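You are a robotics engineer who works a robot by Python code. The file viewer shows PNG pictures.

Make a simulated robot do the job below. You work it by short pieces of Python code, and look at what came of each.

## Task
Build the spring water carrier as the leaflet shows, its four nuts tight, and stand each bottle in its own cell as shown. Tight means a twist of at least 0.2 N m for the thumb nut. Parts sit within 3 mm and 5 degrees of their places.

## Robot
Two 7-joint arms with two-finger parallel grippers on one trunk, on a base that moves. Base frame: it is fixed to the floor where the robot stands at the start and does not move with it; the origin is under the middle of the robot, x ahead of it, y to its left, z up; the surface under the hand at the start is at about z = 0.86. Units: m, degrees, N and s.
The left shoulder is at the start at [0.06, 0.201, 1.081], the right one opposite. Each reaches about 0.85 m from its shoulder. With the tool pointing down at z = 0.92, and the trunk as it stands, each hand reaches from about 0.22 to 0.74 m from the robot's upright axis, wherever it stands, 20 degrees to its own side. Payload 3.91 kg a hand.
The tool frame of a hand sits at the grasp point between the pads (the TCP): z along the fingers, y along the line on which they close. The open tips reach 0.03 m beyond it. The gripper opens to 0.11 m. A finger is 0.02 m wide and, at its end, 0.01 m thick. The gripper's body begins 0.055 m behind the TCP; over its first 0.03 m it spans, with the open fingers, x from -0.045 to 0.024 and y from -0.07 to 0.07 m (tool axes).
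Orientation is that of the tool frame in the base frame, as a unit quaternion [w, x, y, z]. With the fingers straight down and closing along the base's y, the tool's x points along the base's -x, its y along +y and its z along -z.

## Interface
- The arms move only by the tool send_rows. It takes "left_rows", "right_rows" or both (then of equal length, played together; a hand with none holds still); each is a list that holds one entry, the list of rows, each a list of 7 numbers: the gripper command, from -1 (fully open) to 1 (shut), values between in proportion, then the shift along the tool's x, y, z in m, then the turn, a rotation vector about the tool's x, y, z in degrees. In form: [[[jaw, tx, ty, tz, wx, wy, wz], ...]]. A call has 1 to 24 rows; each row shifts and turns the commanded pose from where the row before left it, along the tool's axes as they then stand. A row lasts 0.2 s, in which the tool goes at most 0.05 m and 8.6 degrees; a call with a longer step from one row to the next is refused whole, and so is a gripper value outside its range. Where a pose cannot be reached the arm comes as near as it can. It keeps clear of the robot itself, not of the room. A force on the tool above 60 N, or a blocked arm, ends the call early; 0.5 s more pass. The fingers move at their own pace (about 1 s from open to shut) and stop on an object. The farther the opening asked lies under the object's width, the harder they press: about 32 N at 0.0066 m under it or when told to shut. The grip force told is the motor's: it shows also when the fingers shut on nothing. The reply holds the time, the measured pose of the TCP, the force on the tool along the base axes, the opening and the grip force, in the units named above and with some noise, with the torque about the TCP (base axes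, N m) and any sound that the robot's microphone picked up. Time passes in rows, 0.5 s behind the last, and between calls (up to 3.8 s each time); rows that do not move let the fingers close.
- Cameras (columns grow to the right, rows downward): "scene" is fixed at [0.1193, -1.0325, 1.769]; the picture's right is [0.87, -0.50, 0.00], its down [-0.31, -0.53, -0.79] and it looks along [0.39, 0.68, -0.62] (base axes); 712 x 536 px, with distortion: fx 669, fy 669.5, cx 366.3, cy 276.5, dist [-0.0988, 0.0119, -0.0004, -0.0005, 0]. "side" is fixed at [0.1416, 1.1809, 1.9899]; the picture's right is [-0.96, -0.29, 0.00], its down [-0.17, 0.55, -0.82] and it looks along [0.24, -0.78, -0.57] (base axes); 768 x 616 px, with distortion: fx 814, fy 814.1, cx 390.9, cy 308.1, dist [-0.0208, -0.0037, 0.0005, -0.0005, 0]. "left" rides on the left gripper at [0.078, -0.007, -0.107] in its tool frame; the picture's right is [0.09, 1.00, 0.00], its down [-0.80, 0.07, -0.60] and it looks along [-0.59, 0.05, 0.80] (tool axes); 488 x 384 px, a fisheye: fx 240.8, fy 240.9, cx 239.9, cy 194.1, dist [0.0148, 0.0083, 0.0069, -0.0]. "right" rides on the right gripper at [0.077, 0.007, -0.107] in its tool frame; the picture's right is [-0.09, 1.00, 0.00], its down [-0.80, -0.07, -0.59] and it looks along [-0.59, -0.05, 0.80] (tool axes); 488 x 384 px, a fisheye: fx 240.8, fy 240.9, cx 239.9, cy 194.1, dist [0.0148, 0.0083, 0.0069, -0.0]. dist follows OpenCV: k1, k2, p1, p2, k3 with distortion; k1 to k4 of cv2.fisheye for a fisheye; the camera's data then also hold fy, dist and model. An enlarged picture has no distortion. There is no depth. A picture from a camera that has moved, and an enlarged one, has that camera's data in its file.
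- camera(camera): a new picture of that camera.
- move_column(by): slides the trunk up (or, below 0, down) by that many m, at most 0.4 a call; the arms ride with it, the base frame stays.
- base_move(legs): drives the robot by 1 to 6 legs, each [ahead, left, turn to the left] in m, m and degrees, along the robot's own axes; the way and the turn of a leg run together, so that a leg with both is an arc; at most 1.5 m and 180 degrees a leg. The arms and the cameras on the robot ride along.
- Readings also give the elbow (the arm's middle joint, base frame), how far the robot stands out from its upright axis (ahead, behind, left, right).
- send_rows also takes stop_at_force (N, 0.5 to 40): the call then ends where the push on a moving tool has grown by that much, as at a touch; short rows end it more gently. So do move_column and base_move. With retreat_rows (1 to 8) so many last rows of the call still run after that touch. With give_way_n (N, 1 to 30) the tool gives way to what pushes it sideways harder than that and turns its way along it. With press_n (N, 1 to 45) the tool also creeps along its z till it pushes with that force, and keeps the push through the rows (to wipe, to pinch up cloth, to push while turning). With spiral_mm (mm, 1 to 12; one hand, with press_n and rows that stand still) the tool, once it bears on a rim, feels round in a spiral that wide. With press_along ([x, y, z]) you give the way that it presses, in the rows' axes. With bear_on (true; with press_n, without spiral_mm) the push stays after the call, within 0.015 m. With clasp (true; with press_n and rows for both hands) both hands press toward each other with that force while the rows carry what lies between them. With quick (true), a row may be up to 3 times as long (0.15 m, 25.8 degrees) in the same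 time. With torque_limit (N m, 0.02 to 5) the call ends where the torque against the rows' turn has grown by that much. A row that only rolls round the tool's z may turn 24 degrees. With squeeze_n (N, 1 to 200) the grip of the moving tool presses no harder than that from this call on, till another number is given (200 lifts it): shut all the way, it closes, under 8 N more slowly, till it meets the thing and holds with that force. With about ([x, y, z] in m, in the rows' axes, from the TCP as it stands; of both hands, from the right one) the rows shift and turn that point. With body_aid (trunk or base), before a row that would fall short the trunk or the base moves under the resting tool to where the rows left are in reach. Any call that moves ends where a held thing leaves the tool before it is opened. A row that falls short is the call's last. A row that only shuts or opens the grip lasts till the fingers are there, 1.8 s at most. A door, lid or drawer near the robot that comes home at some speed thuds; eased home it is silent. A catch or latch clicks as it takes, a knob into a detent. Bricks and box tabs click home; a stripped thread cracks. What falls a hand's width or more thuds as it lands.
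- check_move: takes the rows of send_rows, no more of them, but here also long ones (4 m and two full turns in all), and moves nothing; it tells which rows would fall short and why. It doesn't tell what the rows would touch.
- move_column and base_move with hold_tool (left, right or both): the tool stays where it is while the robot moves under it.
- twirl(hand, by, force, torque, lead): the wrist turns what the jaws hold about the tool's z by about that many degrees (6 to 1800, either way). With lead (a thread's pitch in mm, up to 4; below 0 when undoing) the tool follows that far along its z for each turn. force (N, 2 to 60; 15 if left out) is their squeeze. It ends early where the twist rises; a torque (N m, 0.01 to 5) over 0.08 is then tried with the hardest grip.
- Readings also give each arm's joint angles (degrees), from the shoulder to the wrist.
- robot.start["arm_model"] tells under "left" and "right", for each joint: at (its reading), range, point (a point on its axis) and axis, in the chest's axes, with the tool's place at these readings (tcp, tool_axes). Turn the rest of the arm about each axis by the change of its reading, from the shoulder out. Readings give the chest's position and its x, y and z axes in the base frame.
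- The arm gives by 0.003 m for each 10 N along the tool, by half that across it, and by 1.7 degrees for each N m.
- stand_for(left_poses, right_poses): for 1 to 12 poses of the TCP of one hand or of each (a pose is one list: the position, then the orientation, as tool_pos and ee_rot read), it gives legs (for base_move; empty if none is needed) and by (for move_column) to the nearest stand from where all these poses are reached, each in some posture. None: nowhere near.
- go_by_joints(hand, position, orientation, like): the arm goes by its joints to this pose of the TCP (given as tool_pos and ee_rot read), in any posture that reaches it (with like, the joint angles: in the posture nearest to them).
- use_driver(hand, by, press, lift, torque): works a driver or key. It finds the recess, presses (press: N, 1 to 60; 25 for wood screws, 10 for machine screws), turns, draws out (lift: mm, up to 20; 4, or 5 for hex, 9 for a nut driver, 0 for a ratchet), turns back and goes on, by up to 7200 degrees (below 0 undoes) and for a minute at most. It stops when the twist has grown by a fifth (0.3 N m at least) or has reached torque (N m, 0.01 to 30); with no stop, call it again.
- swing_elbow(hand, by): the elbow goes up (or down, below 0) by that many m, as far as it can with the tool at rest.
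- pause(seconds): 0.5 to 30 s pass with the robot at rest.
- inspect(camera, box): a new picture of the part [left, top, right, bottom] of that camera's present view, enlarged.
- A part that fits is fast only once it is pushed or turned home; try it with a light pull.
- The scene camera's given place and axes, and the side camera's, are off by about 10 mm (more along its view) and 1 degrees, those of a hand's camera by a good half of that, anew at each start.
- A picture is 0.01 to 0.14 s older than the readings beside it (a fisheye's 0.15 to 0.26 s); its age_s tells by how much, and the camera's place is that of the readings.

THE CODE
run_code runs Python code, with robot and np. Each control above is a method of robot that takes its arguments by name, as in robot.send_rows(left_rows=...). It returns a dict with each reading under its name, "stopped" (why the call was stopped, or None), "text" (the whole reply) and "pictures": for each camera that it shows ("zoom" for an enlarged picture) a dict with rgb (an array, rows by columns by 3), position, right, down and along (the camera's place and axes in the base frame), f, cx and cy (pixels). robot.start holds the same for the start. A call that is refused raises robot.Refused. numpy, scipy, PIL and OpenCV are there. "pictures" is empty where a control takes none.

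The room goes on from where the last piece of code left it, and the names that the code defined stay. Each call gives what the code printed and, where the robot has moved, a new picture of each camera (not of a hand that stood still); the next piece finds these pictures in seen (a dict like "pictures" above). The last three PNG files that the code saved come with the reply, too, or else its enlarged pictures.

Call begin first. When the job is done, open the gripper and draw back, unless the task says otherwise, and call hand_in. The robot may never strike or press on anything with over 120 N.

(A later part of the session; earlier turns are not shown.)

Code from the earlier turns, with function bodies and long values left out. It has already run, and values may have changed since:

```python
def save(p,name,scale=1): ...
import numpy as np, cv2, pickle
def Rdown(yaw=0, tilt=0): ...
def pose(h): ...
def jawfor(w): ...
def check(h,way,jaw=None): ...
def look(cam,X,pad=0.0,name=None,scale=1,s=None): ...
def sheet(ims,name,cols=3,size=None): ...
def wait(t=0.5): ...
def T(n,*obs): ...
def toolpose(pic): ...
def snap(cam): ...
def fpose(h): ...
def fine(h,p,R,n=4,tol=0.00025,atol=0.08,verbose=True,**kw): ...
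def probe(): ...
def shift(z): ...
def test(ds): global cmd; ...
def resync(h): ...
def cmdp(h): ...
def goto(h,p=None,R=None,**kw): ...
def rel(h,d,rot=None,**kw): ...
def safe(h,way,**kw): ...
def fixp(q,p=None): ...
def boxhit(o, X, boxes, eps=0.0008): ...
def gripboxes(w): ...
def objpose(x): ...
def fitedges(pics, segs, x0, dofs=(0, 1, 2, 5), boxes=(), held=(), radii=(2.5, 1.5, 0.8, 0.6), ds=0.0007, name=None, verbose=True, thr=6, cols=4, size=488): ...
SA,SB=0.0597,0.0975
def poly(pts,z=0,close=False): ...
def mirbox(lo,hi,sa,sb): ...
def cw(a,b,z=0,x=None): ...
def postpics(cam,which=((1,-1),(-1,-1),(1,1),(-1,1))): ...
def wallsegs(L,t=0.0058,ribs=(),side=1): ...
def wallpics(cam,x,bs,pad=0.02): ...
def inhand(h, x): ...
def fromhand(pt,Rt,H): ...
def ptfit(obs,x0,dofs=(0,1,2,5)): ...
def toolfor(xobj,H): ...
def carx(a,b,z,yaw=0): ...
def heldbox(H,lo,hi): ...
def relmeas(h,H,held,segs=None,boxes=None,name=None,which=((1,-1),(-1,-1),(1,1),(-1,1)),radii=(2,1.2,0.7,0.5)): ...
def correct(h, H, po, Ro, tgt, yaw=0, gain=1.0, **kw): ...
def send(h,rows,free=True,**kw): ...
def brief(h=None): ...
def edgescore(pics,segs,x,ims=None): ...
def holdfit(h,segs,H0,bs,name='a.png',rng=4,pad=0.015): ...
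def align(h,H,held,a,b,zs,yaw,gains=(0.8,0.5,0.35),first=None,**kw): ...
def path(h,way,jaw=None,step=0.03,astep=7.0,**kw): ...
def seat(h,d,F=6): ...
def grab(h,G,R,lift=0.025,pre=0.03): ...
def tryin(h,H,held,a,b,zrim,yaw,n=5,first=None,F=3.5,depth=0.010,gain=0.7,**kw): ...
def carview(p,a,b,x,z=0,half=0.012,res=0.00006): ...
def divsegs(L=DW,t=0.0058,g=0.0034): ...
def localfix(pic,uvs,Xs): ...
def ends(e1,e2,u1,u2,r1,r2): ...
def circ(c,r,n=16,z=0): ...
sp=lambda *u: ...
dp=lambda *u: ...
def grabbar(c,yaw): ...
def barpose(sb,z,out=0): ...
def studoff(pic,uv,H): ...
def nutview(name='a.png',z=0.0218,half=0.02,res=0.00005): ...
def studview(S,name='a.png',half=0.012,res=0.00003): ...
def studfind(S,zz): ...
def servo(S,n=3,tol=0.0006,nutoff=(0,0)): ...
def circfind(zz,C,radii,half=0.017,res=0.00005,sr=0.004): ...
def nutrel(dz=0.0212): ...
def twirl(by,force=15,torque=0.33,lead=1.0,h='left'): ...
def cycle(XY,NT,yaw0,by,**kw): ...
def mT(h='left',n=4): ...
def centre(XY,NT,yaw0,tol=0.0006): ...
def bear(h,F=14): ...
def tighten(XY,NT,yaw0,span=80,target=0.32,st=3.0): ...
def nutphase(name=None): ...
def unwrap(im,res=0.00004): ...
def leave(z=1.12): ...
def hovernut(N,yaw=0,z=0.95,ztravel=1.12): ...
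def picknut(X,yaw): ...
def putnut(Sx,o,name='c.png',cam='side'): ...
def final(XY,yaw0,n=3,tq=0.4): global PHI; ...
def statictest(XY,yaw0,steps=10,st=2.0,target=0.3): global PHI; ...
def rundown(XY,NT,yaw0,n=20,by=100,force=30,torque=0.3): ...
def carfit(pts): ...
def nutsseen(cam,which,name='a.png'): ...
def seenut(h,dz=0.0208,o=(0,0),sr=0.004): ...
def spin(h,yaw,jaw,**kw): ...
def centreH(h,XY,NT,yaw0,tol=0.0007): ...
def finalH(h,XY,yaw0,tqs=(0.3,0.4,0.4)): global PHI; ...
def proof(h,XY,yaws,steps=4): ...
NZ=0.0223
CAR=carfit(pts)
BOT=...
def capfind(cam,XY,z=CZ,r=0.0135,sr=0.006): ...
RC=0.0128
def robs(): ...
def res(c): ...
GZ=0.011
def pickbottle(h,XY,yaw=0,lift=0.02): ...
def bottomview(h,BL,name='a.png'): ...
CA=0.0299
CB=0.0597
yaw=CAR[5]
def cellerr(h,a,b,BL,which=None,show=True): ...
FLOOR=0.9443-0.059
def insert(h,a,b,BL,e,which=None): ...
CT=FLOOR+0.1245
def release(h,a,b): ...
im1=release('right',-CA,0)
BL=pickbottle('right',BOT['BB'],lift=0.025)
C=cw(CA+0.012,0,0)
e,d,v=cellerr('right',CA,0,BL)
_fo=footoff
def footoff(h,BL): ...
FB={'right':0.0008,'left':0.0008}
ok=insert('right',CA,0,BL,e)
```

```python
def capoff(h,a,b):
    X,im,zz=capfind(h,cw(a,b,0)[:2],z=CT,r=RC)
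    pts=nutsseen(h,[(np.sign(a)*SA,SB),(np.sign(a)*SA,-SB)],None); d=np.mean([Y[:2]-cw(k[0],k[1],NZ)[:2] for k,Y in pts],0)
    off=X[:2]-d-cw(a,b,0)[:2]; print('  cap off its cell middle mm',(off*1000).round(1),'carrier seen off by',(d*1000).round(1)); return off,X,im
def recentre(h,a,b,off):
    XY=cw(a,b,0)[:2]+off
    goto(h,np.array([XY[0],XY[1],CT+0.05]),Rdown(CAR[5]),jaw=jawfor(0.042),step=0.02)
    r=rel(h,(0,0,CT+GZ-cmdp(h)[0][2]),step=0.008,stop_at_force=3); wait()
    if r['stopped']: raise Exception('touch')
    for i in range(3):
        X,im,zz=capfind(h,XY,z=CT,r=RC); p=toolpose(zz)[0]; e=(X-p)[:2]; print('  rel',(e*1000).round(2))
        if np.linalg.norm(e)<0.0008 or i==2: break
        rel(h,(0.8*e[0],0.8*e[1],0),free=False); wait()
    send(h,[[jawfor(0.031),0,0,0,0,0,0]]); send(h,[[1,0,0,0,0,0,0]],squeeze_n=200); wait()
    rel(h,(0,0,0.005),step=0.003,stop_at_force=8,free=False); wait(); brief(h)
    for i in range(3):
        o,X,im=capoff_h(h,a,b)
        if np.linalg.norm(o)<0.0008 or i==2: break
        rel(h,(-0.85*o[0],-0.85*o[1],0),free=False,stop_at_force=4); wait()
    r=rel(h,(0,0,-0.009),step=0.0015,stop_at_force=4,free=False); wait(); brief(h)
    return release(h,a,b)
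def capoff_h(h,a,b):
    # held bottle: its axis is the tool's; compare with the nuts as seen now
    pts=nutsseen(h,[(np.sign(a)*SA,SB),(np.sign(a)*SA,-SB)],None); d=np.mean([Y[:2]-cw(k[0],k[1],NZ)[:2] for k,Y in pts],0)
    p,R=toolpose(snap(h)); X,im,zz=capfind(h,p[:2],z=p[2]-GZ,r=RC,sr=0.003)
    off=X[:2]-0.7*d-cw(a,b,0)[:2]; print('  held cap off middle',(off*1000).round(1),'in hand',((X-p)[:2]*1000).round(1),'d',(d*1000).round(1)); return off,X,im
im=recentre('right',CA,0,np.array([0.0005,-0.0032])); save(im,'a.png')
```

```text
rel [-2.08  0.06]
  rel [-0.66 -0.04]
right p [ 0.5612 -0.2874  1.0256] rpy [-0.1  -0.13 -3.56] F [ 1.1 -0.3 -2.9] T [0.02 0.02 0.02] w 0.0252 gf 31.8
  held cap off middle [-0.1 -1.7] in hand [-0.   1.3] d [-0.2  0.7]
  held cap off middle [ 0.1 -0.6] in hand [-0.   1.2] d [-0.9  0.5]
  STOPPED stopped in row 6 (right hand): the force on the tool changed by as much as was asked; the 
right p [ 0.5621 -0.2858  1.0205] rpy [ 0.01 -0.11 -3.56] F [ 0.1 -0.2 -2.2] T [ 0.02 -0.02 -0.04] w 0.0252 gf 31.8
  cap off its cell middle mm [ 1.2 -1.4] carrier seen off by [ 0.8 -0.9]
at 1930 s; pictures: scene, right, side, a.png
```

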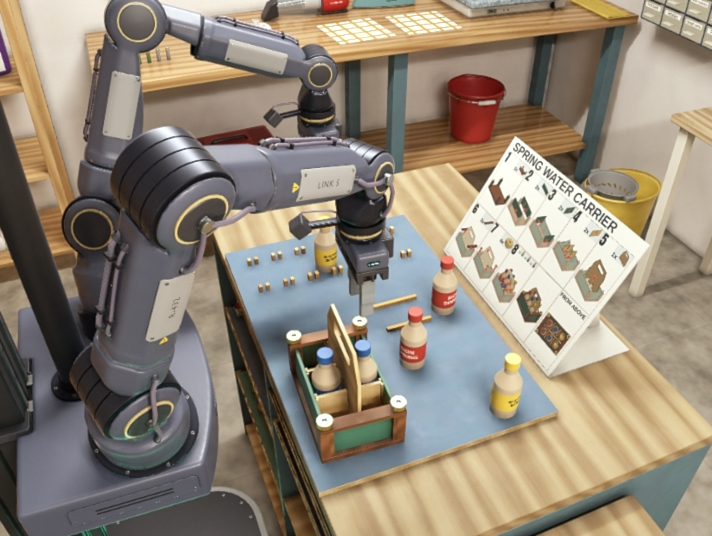

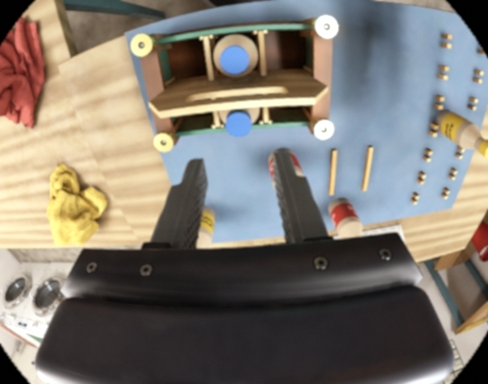

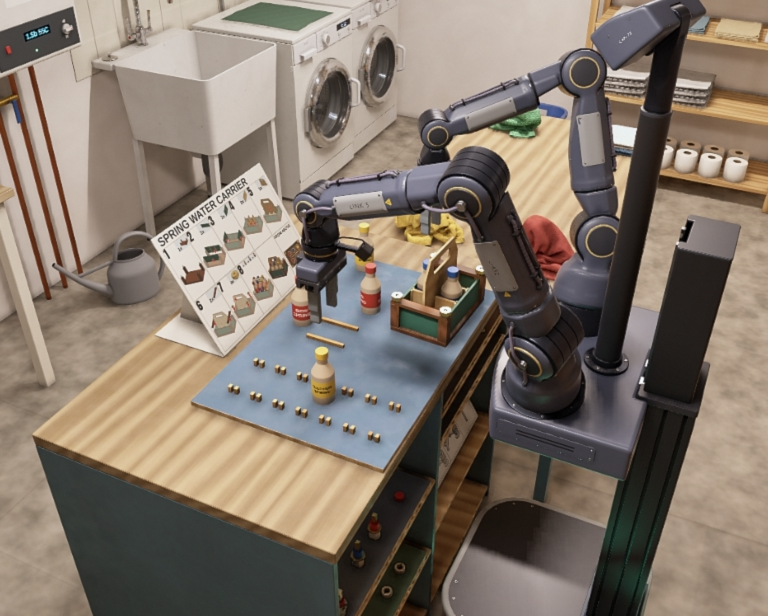

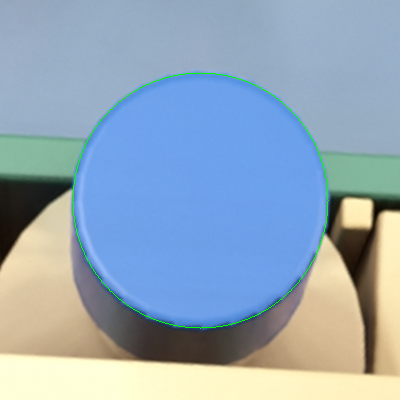

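```python
FOOT={}
def cellerr(h,a,b,BL,which=None):
    o=FOOT[h]
    if which is None: which=[(np.sign(a)*SA,SB),(np.sign(a)*SA,-SB)]
    pts=nutsseen(h,which,None); ds=[X[:2]-cw(k[0],k[1],NZ)[:2] for k,X in pts]
    d=np.mean(ds,0); print('  nuts seen off by',[(x*1000).round(1).tolist() for x in ds])
    if np.abs(ds).max()>0.0035: raise Exception('nut measure odd')
    p,R=toolpose(snap(h)); foot=p+R@np.array([o[0],o[1],BL-0.019])
    e=cw(a,b,0)[:2]+d-foot[:2]; print('  cell minus foot mm',(e*1000).round(1),'by readings',((e-d)*1000).round(1)); return e,d,None
safe('right',[(np.array([0.72,-0.38,1.12]),Rdown(0))],step=0.04)
BL=pickbottle('right',(0.7835,-0.3925),lift=0.025); print(BL)
FOOT['right'],v=footoff('right',BL); save(v,'a.png')
C=cw(CA+0.012,-CB,0)
safe('right',[(np.array([0.71,-0.385,1.09]),Rdown(0)),(np.array([0.66,-0.365,1.13]),Rdown(yaw)),(np.array([C[0]+0.015,C[1],1.13]),Rdown(yaw))],step=0.02)
r=goto('right',np.array([C[0],C[1],1.125]),Rdown(yaw),step=0.01,stop_at_force=3); wait(); brief('right')
e,d,v=cellerr('right',CA,-CB,BL)
look('scene',[cw(CA,-CB,0.06)],pad=0.10,name='b.png',scale=1.3);
```

```text
cap [ 0.7829 -0.3923] rel [-0.59  0.48]
  cap [ 0.7822 -0.3928] rel [-1.31  0.55]
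  cap [ 0.7825 -0.3918] rel [-0.74 -0.76]
  cap [ 0.7829 -0.3918] rel [0.83 0.43]
right p [ 0.7827 -0.3925  1.0078] rpy [-0.12  0.11 -0.33] F [ 0.9 -0.1  0.7] T [-0.    0.02 -0.02] w 0.025 gf 32.0
right p [ 0.7831 -0.3934  1.0328] rpy [-0.12  0.11 -0.33] F [-0.   0.2 -3.4] T [0.01 0.02 0.  ] w 0.025 gf 32.6
0.13529999999999998
  foot offset (tool x,y) mm [-2.   0.3]
right p [ 0.5703 -0.3454  1.1248] rpy [-0.34 -0.03 -3.09] F [ 0.  -0.3 -2.2] T [-0.01 -0.01  0.01] w 0.025 gf 32.0
  nuts seen off by [[0.1, -0.4], [0.2, -1.0]]
  cell minus foot mm [-13.1  -0.2] by readings [-13.3   0.5]
at 1948 s; pictures: scene, right, side, a.png, b.png
```

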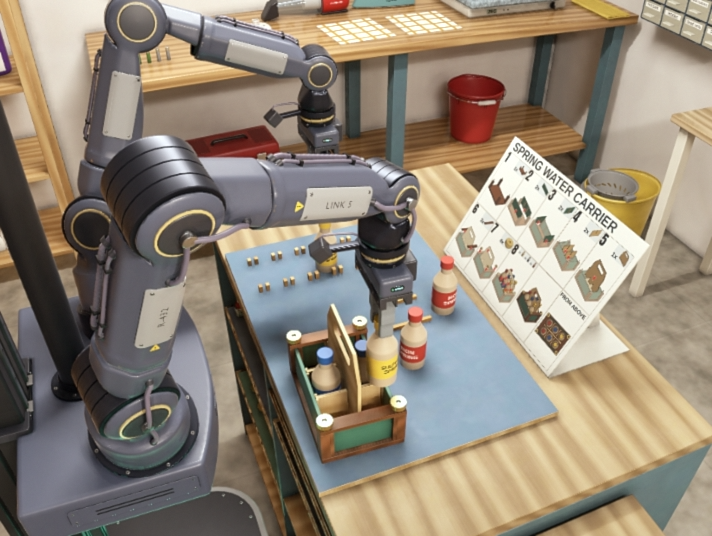

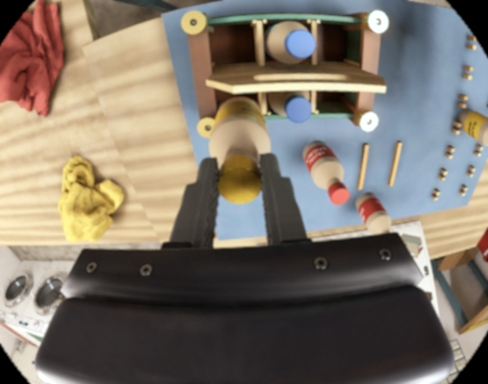

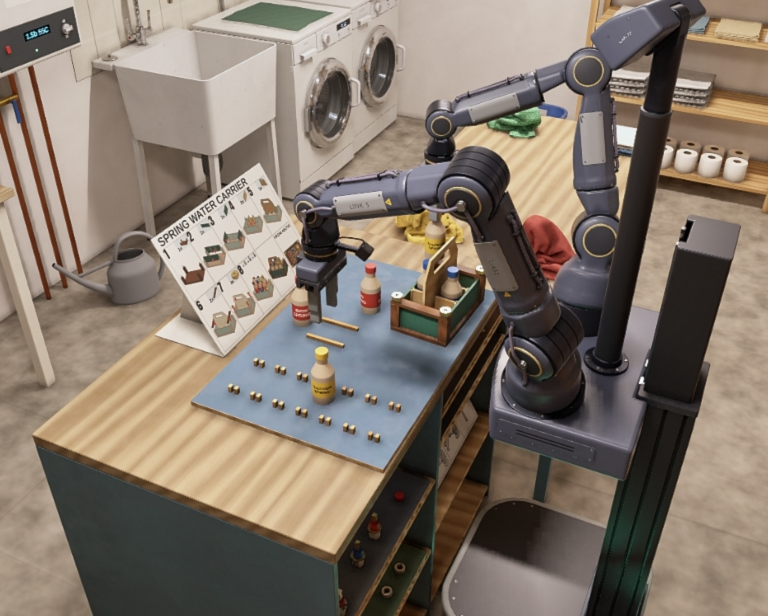

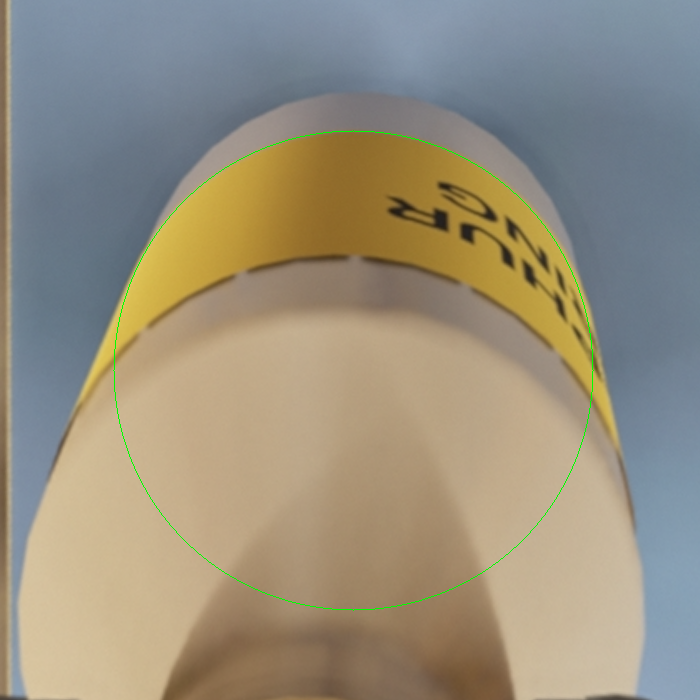

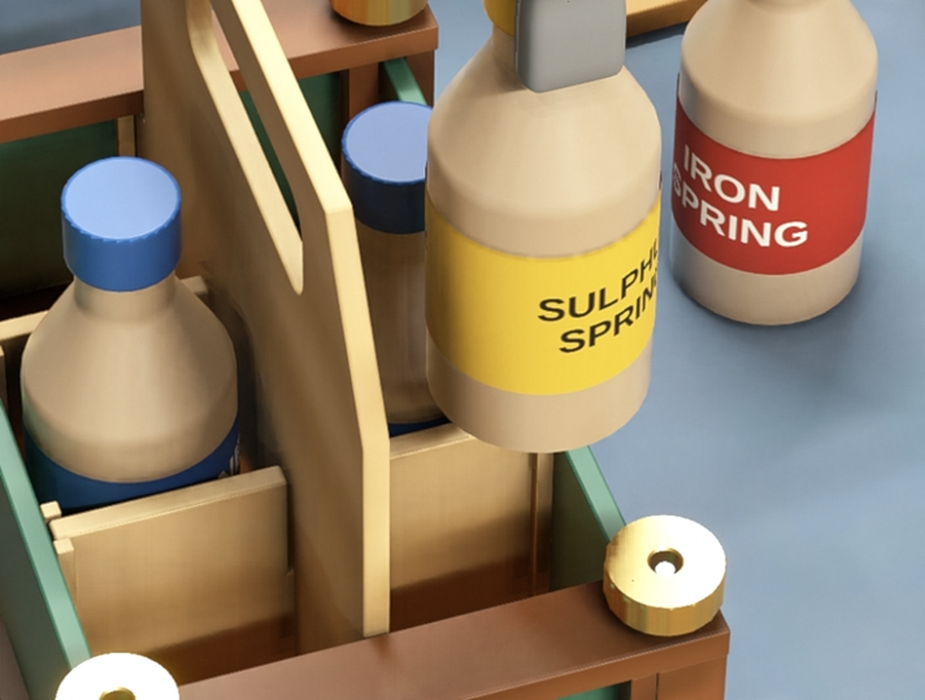

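```python
ok=insert('right',CA,-CB,BL,e,which=[(SA,SB),(-SA,-SB),(-SA,SB)]); print(ok)
if ok:
    im2=release('right',CA,-CB); save(im2,'a.png')
look('scene',[cw(CA,-CB,0.02)],pad=0.10,name='b.png',scale=1.3);
```

```text
nuts seen off by [[-0.6, -0.9], [-0.4, -0.3], [-0.2, -1.5]]
  cell minus foot mm [-2.   0.1] by readings [-1.5  1. ]
  nuts seen off by [[-0.4, -0.0], [-1.1, -0.3], [-0.6, -0.4]]
  cell minus foot mm [-0.5 -0.3] by readings [ 0.2 -0.1]
right p [ 0.5586 -0.3457  1.0295] rpy [-0.34 -0.03 -3.09] F [ 0.1  0.1 -2.7] T [0.01 0.03 0.  ] w 0.025 gf 32.3
  STOPPED stopped in row 9 (right hand): the force on the tool changed by as much as was asked; the 
right p [ 0.5574 -0.344   1.0188] rpy [-0.35  0.08 -3.21] F [ 0.1 -0.4 -1. ] T [-0.03  0.02  0.  ] w 0.025 gf 32.1
  foot over floor mm -1.8 stopped True
True
  cap off its cell middle mm [ 0.6 -0.4] carrier seen off by [ 0.5 -0.9]
at 1962 s; pictures: scene, right, side, a.png, b.png
```

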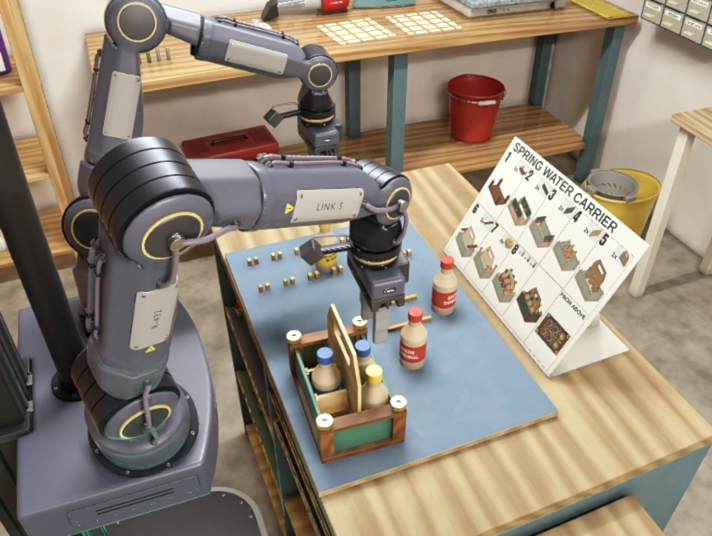

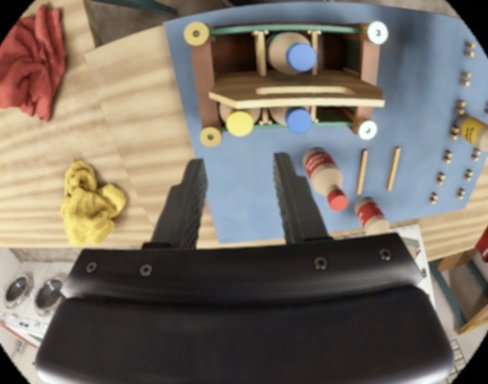

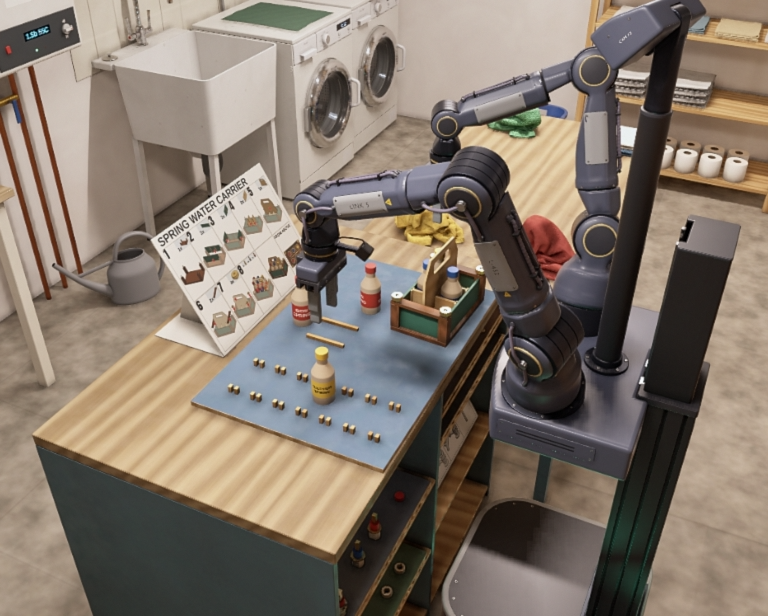

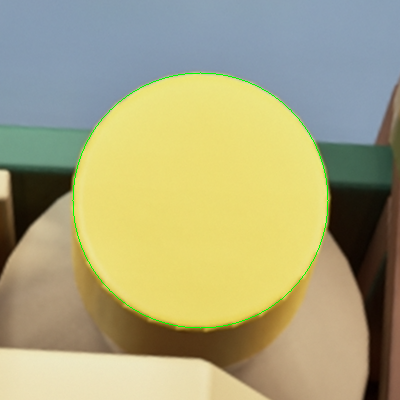

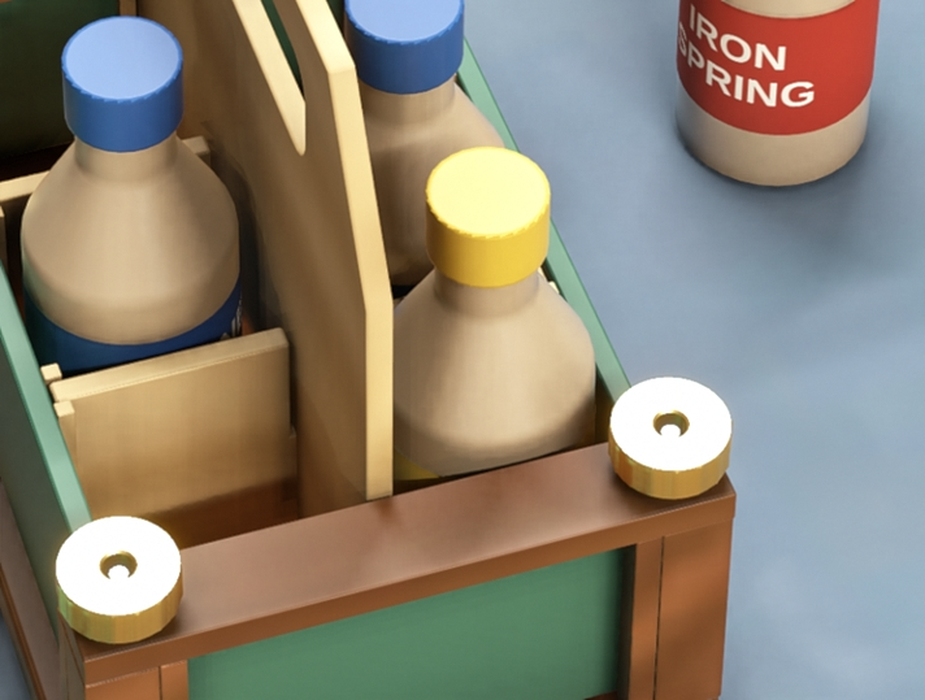

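```python
safe('right',[(np.array([0.50,-0.50,1.15]),Rdown(-10)),(np.array([0.22,-0.72,1.15]),Rdown(-45))],step=0.04)
BL=pickbottle('left',BOT['YA'],lift=0.04); print(BL)
FOOT['left'],v=footoff('left',BL); save(v,'a.png')
C=cw(-CA-0.012,-CB,0)
way=[(np.array([0.62,0.08,1.13]),Rdown(0)),(np.array([0.53,-0.08,1.215]),Rdown(yaw)),(np.array([C[0],C[1],1.215]),Rdown(yaw))]
safe('left',way,step=0.02)
r=goto('left',np.array([C[0],C[1],1.128]),Rdown(yaw),step=0.012,stop_at_force=3); wait(); brief('left')
e,d,v=cellerr('left',-CA,-CB,BL,which=[(-SA,SB)])
look('scene',[cw(-CA,-CB,0.06)],pad=0.10,name='b.png',scale=1.3);
```

```text
cap [0.629  0.0943] rel [ 0.27 -1.54]
  cap [0.629  0.0943] rel [ 0.28 -1.6 ]
  cap [0.6287 0.0954] rel [-0.34  0.55]
  cap [0.6279 0.0953] rel [-1.03  1.02]
  cap [0.6288 0.0961] rel [0.31 0.84]
left p [0.6298 0.0963 1.0086] rpy [-0.25  0.33  0.24] F [ 0.5 -0.5 -0.2] T [-0.03 -0.02 -0.02] w 0.0251 gf 31.4
left p [0.6298 0.095  1.047 ] rpy [-0.13  0.22  0.35] F [-1.  -0.2 -1.9] T [ 0.01 -0.03 -0.03] w 0.0251 gf 32.1
0.1360999999999999
  foot offset (tool x,y) mm [-1.2  0.5]
left p [ 0.4862 -0.3407  1.1279] rpy [-0.01  0.11 -2.98] F [ 0.3 -0.3 -1.8] T [-0.01  0.03 -0.03] w 0.0251 gf 32.0
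  nuts seen off by [[-1.4, -0.8]]
  cell minus foot mm [11.  -1.7] by readings [12.4 -0.9]
at 1990 s; pictures: scene, right, left, side, a.png, b.png
```

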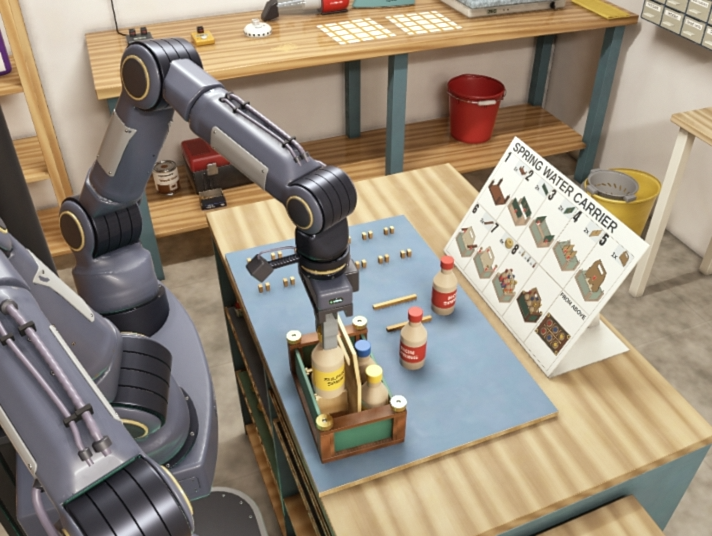

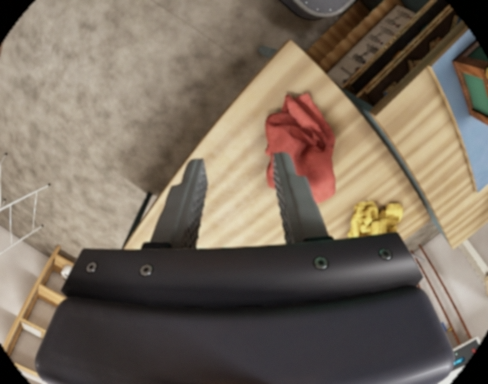

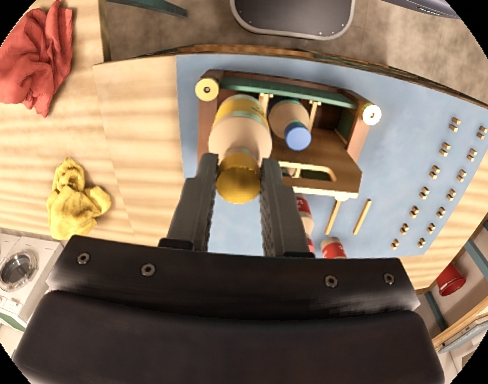

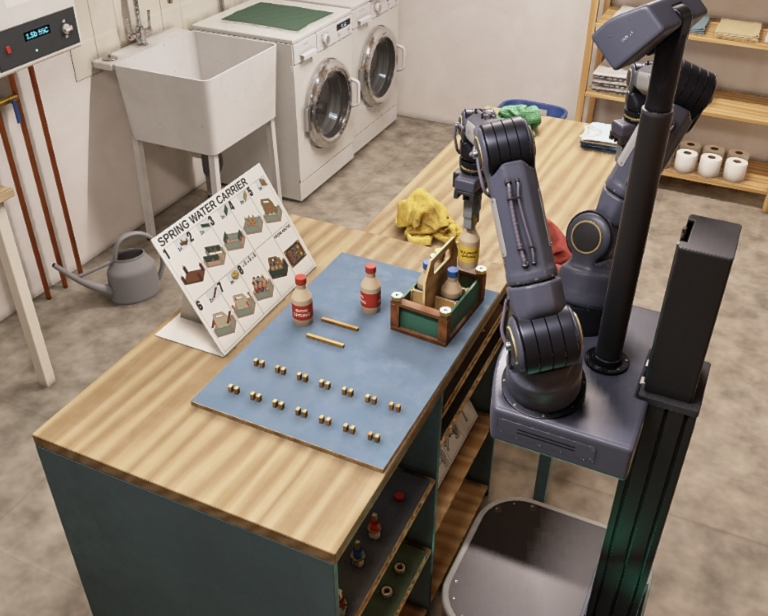

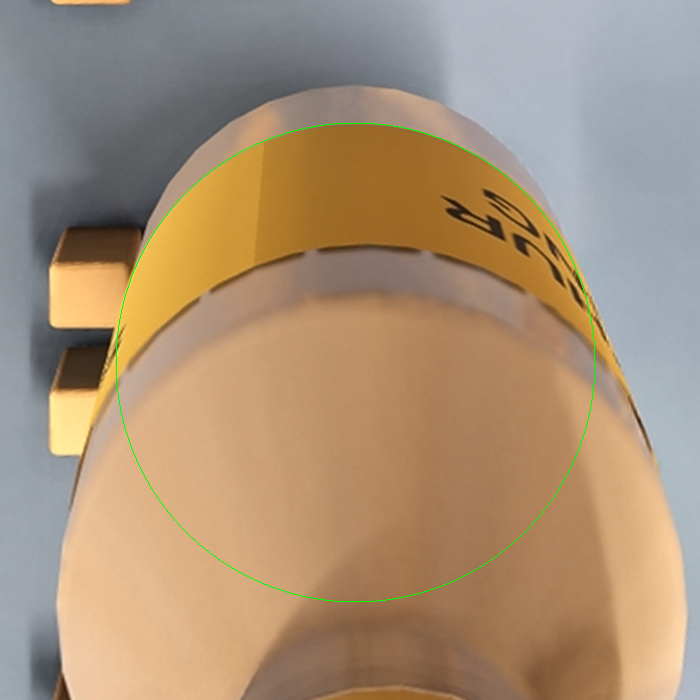

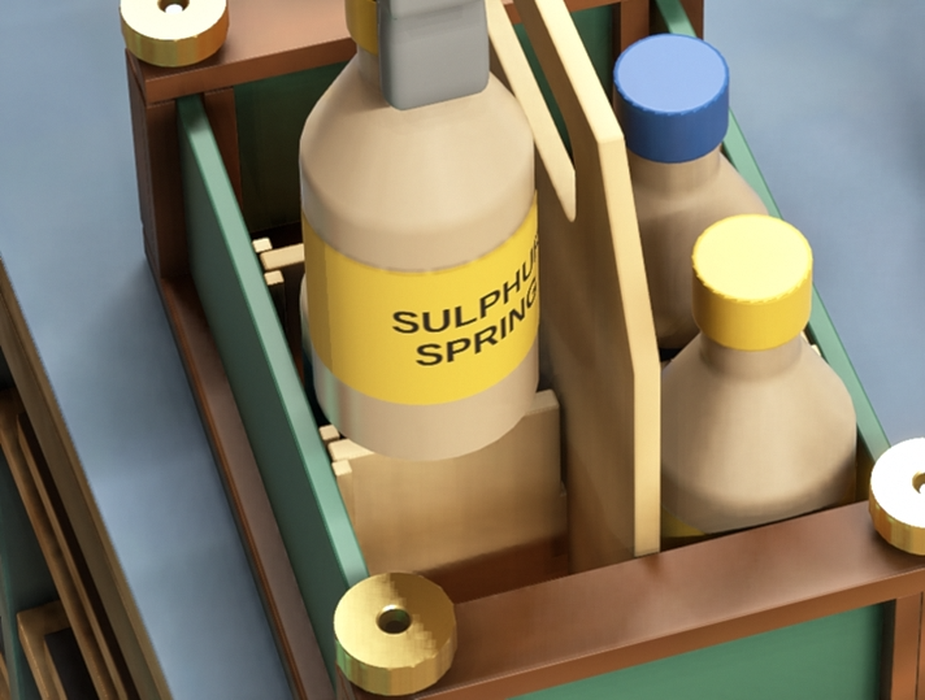

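```python
e,d,v=cellerr('left',-CA,-CB,BL)
ok=insert('left',-CA,-CB,BL,e); print(ok)
if ok:
    im2=release('left',-CA,-CB); save(im2,'a.png')
look('scene',[cw(-CA,-CB,0.02)],pad=0.10,name='b.png',scale=1.3);
```

```text
nuts seen off by [[-1.4, -0.8], [-1.0, -1.1]]
  cell minus foot mm [11.2 -1.9] by readings [12.4 -0.9]
  nuts seen off by [[-0.6, -0.0], [-0.3, -0.3]]
  cell minus foot mm [ 1.5 -0.3] by readings [ 2.  -0.1]
  nuts seen off by [[-1.5, -1.2], [-1.5, -1.0]]
  cell minus foot mm [0.2 0.2] by readings [1.7 1.3]
left p [ 0.4975 -0.3437  1.0279] rpy [-0.01  0.11 -2.98] F [ 0.1 -0.5 -1.8] T [ 0.01 -0.01  0.02] w 0.0251 gf 32.0
  STOPPED stopped in row 8 (left hand): the force on the tool changed by as much as was asked; the c
left p [ 0.4986 -0.3423  1.0194] rpy [-0.13  0.1  -2.98] F [-0.3 -0.2 -0.3] T [-0.04  0.06 -0.02] w 0.0251 gf 32.2
  foot over floor mm -2.0 stopped True
True
  cap off its cell middle mm [-0.   0.1] carrier seen off by [-0.3 -0.7]
at 2005 s; pictures: scene, left, side, a.png, b.png
```

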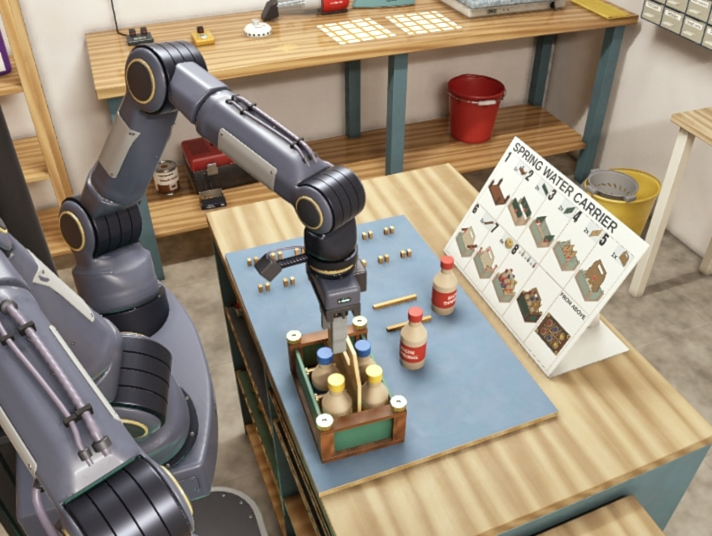

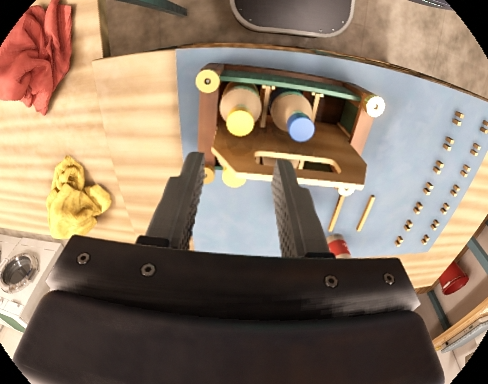

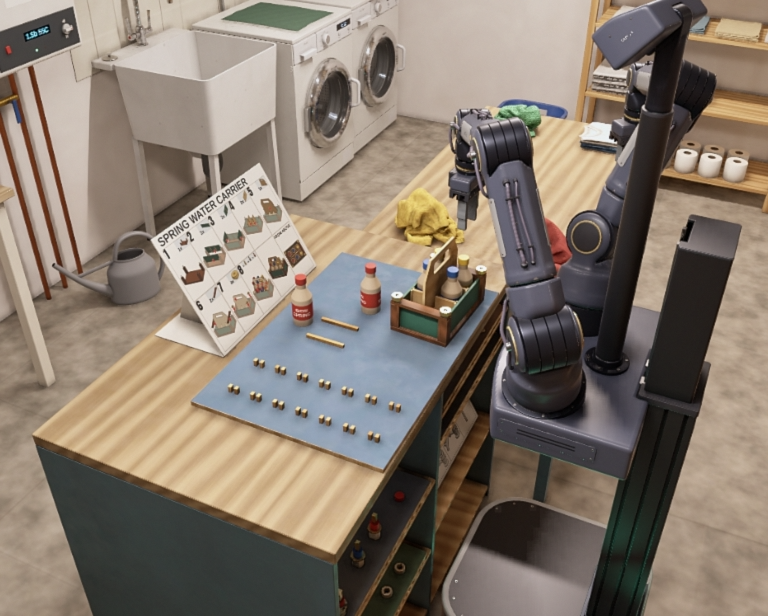

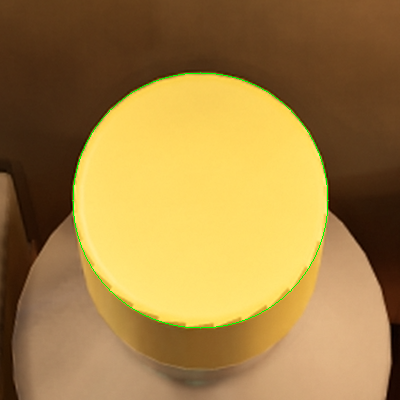

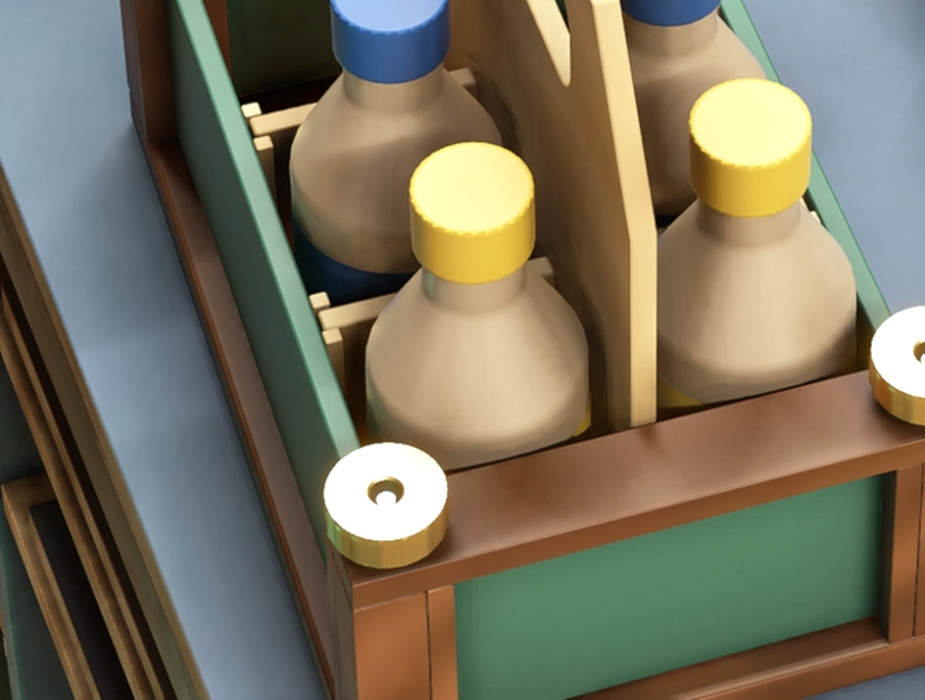

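```python
safe('left',[(np.array([0.68,-0.235,1.125]),Rdown(0))],step=0.04)
BL=pickbottle('left',(0.6837,-0.232),lift=0.025); print(BL)
FOOT['left'],v=footoff('left',BL); save(v,'a.png')
C=cw(-CA-0.012,CB,0)
way=[(np.array([0.675,-0.22,1.13]),Rdown(0)),(np.array([0.61,-0.20,1.215]),Rdown(yaw)),(np.array([C[0],C[1],1.215]),Rdown(yaw))]
safe('left',way,step=0.02)
r=goto('left',np.array([C[0],C[1],1.128]),Rdown(yaw),step=0.012,stop_at_force=3); wait(); brief('left')
e,d,v=cellerr('left',-CA,CB,BL)
look('side',[cw(-CA,CB,0.06)],pad=0.10,name='b.png',scale=1.2);
```

```text
cap [ 0.6844 -0.2321] rel [-0.27 -0.95]
  cap [ 0.6836 -0.232 ] rel [-0.31 -0.26]
  cap [ 0.6834 -0.2323] rel [-0.41  0.21]
left p [ 0.6834 -0.2327  1.0093] rpy [-0.22 -0.13 -0.1 ] F [-0.4  0.7 -0.2] T [-0.    0.01 -0.03] w 0.0251 gf 31.7
left p [ 0.6838 -0.2325  1.0345] rpy [-0.11 -0.12 -0.1 ] F [ 0.2 -0.1 -2.7] T [ 0.01 -0.04  0.  ] w 0.0251 gf 32.3
0.13680000000000003
  foot offset (tool x,y) mm [-1.7  0.6]
  resync [-2.5 -1.6  3.3] [-0.    0.    0.06]
  resync [ 3.7 -0.1 -2.3] [0.11 0.01 0.06]
left p [ 0.4972 -0.2215  1.1261] rpy [ 0.11  0.01 -3.09] F [ 0.3  0.6 -3. ] T [0.01 0.   0.01] w 0.0251 gf 31.5
  nuts seen off by [[0.2, -0.2], [0.5, -0.5]]
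  cell minus foot mm [ 8.4 -2.1] by readings [ 8.1 -1.8]
at 2024 s; pictures: scene, left, side, a.png, b.png
```

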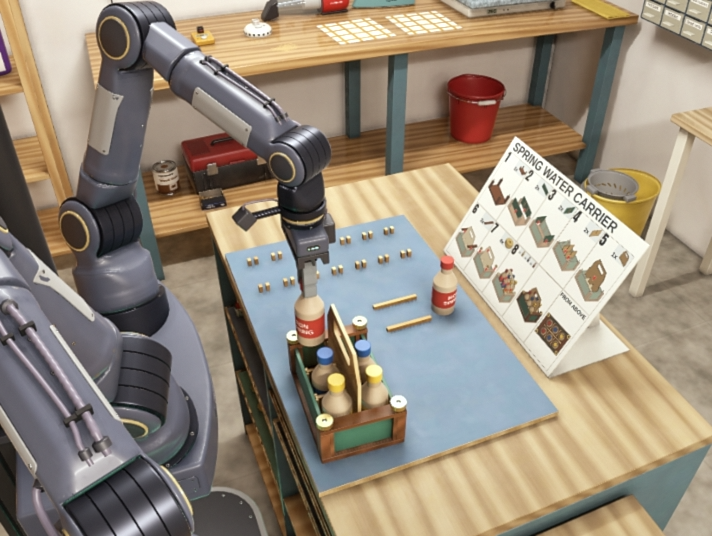

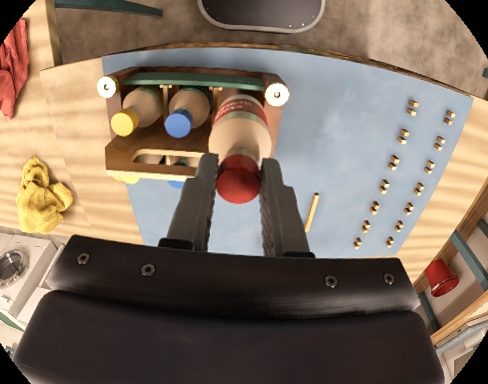

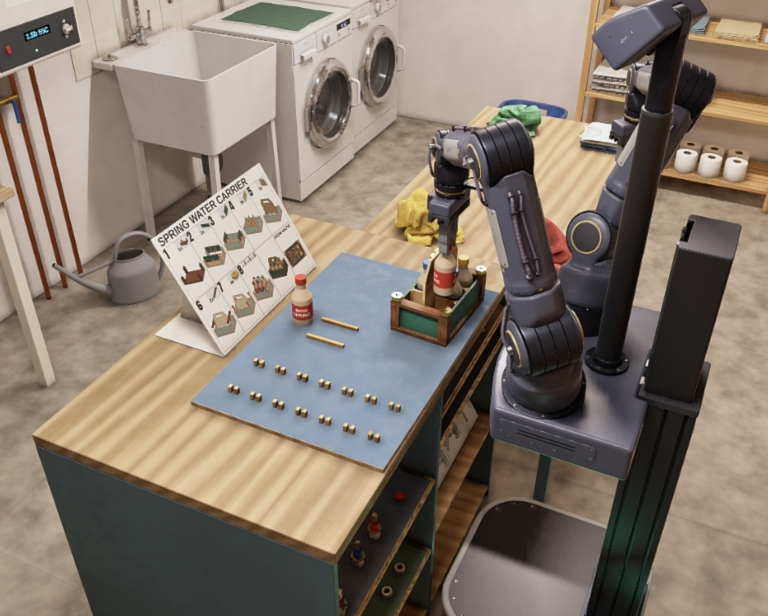

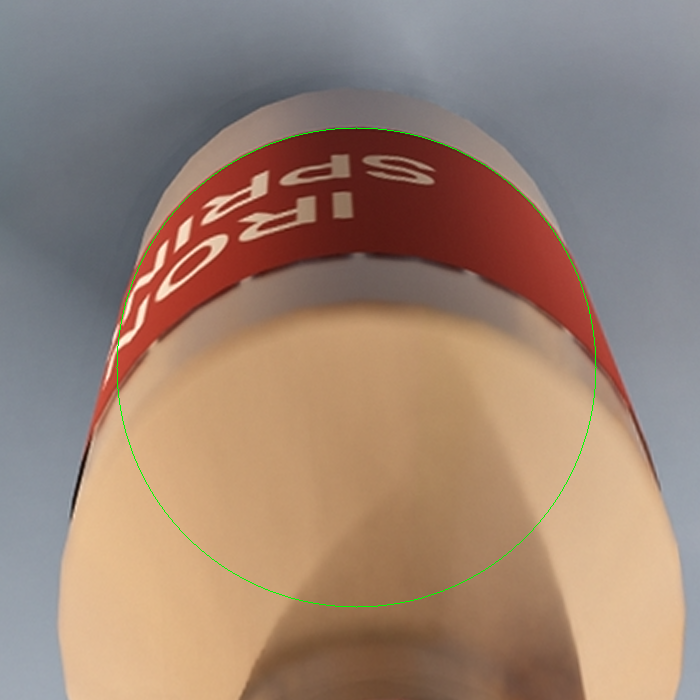

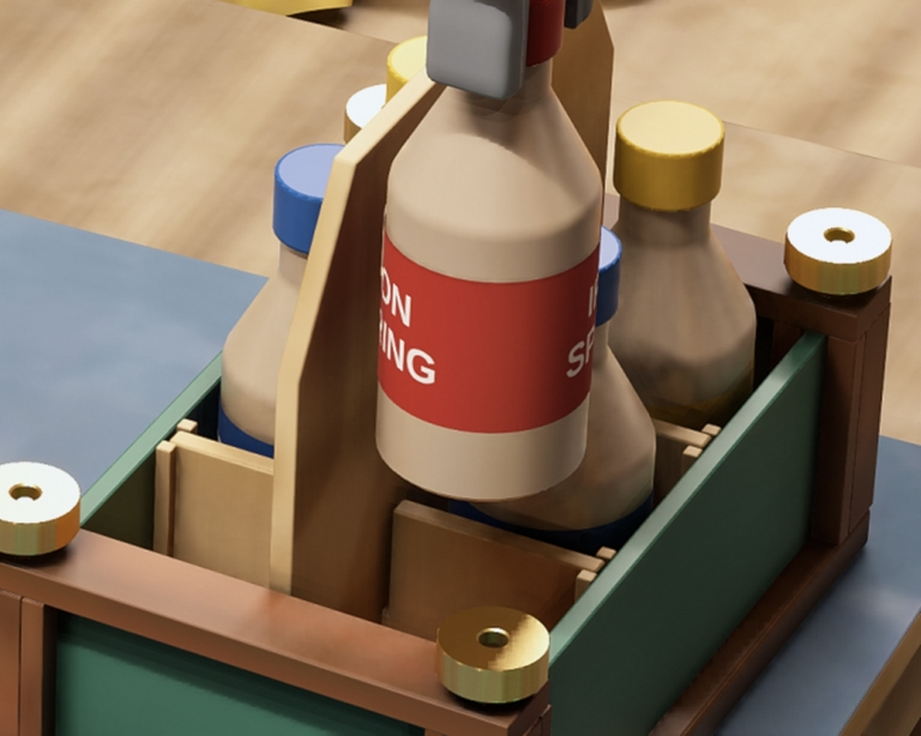

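```python
BL=0.1356
ok=insert('left',-CA,CB,BL,e); print(ok)
if ok:
    im2=release('left',-CA,CB); save(im2,'a.png')
    print(check('left',[(np.array([0.70,-0.13,1.125]),Rdown(0)),(np.array([0.8034,-0.119,1.05]),Rdown(0)),(np.array([0.8034,-0.119,1.008]),Rdown(0))]))
look('side',[cw(-CA,CB,0.02)],pad=0.10,name='b.png',scale=1.2);
```

```text
nuts seen off by [[0.0, -0.8], [0.5, -0.7]]
  cell minus foot mm [ 1.2 -0.8] by readings [ 1. -0.]
  nuts seen off by [[-0.8, 0.3], [-0.7, 0.5]]
  cell minus foot mm [-0.1 -0.6] by readings [ 0.7 -1. ]
left p [ 0.5048 -0.2226  1.0293] rpy [ 0.11  0.01 -3.09] F [-0.3  1.  -2.3] T [ 0.02  0.03 -0.01] w 0.0251 gf 32.4
  STOPPED stopped in row 8 (left hand): the force on the tool changed by as much as was asked; the c
left p [ 0.5036 -0.2236  1.0216] rpy [ 0.    0.   -3.09] F [-0.1 -0.4 -1.1] T [-0.04  0.    0.01] w 0.0251 gf 32.4
  foot over floor mm 0.7 stopped True
True
  cap off its cell middle mm [-0.9 -0.6] carrier seen off by [-0.7  0.2]
every row is in reach
at 2039 s; pictures: scene, left, side, a.png, b.png
```

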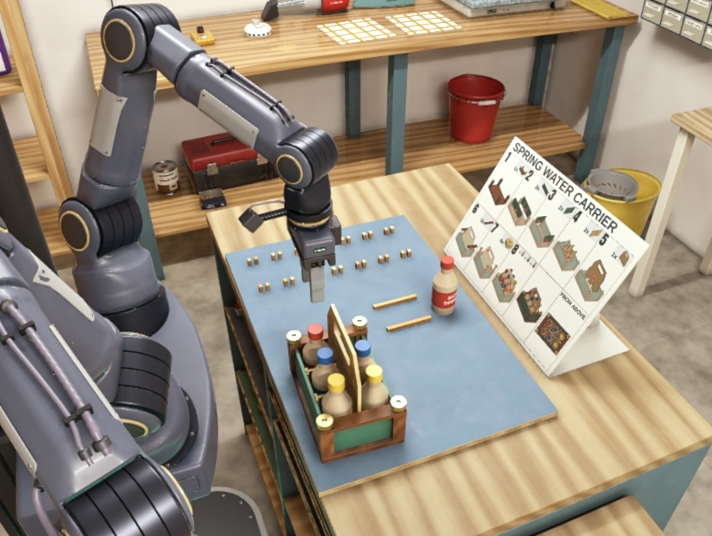

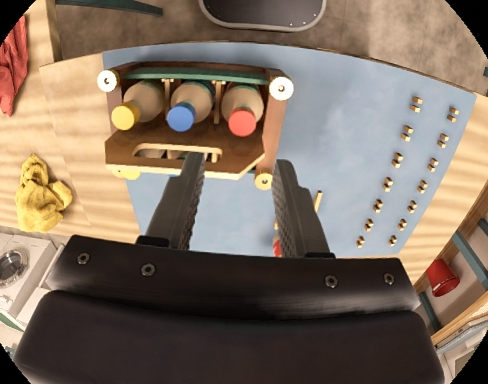

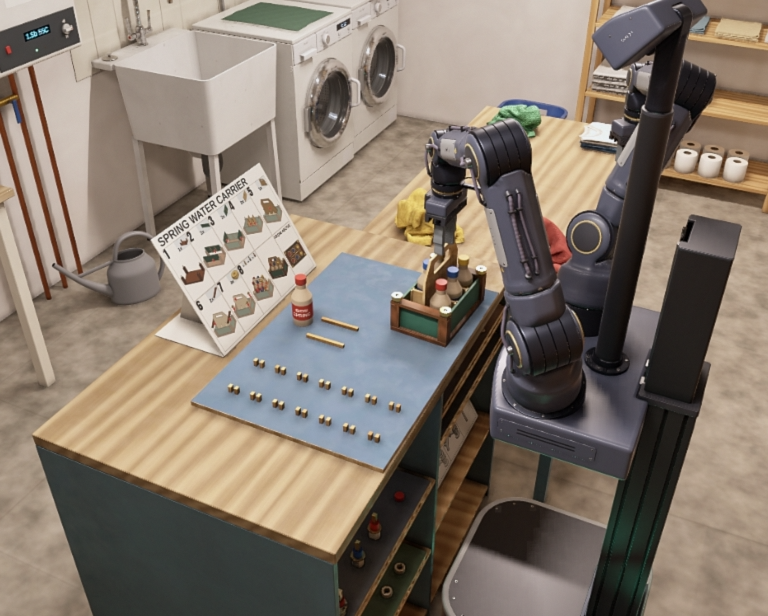

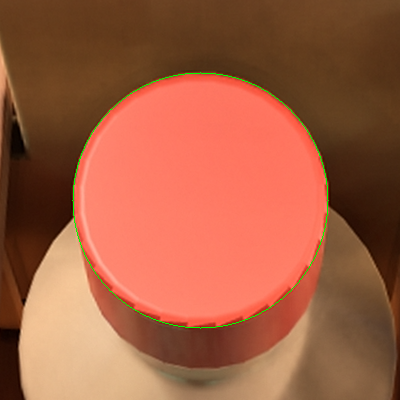

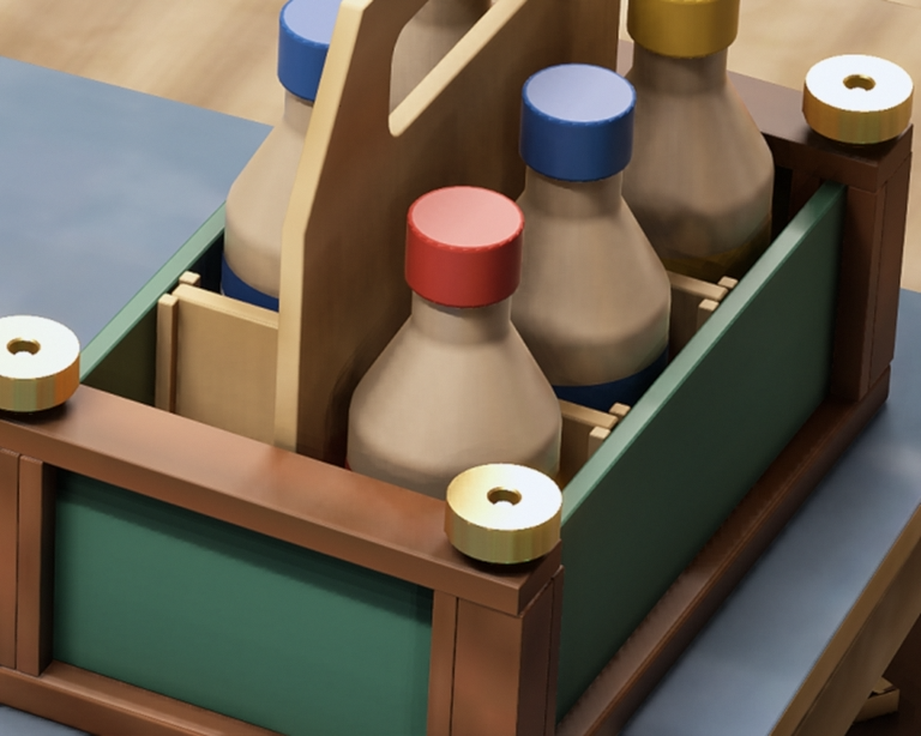

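```python
safe('left',[(np.array([0.70,-0.13,1.125]),Rdown(0))],step=0.04)
BL=pickbottle('left',(0.8034,-0.119),lift=0.025); print(BL); BL=0.5*(BL+0.1355)
FOOT['left'],v=footoff('left',BL); save(v,'a.png')
C=cw(CA+0.012,CB,0)
safe('left',[(np.array([0.73,-0.15,1.08]),Rdown(0)),(np.array([0.66,-0.20,1.135]),Rdown(yaw)),(np.array([C[0]+0.015,C[1],1.135]),Rdown(yaw))],step=0.02)
r=goto('left',np.array([C[0],C[1],1.128]),Rdown(yaw),step=0.01,stop_at_force=3); wait(); brief('left')
WH=[(SA,-SB),(-SA,SB),(-SA,-SB)]
e,d,v=cellerr('left',CA,CB,BL,which=WH)
look('side',[cw(CA,CB,0.06)],pad=0.10,name='b.png',scale=1.2);
```

```text
cap [ 0.8043 -0.1197] rel [ 1.81 -0.78]
  cap [ 0.8048 -0.1196] rel [ 0.12 -0.84]
  cap [ 0.8039 -0.1195] rel [-1.78 -0.24]
  cap [ 0.8046 -0.1201] rel [ 0.05 -0.58]
left p [ 0.8043 -0.121   1.0098] rpy [ 0.    0.   -0.22] F [0.  1.  0.3] T [-0.01 -0.01  0.04] w 0.0251 gf 32.1
left p [ 0.8014 -0.119   1.0341] rpy [ 0.    0.   -0.22] F [-0.8  0.4 -2.4] T [0.02 0.01 0.03] w 0.0251 gf 31.9
0.13729999999999998
  foot offset (tool x,y) mm [-0.9  0.2]
left p [ 0.5786 -0.226   1.1281] rpy [-0.14  0.22 -3.21] F [ 0.6  0.3 -3. ] T [-0.    0.01  0.03] w 0.0251 gf 31.7
  nuts seen off by [[0.3, -0.1], [0.0, -0.2], [0.3, -0.2]]
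  cell minus foot mm [-12.7  -0. ] by readings [-12.9   0.2]
at 2057 s; pictures: scene, left, side, a.png, b.png
```

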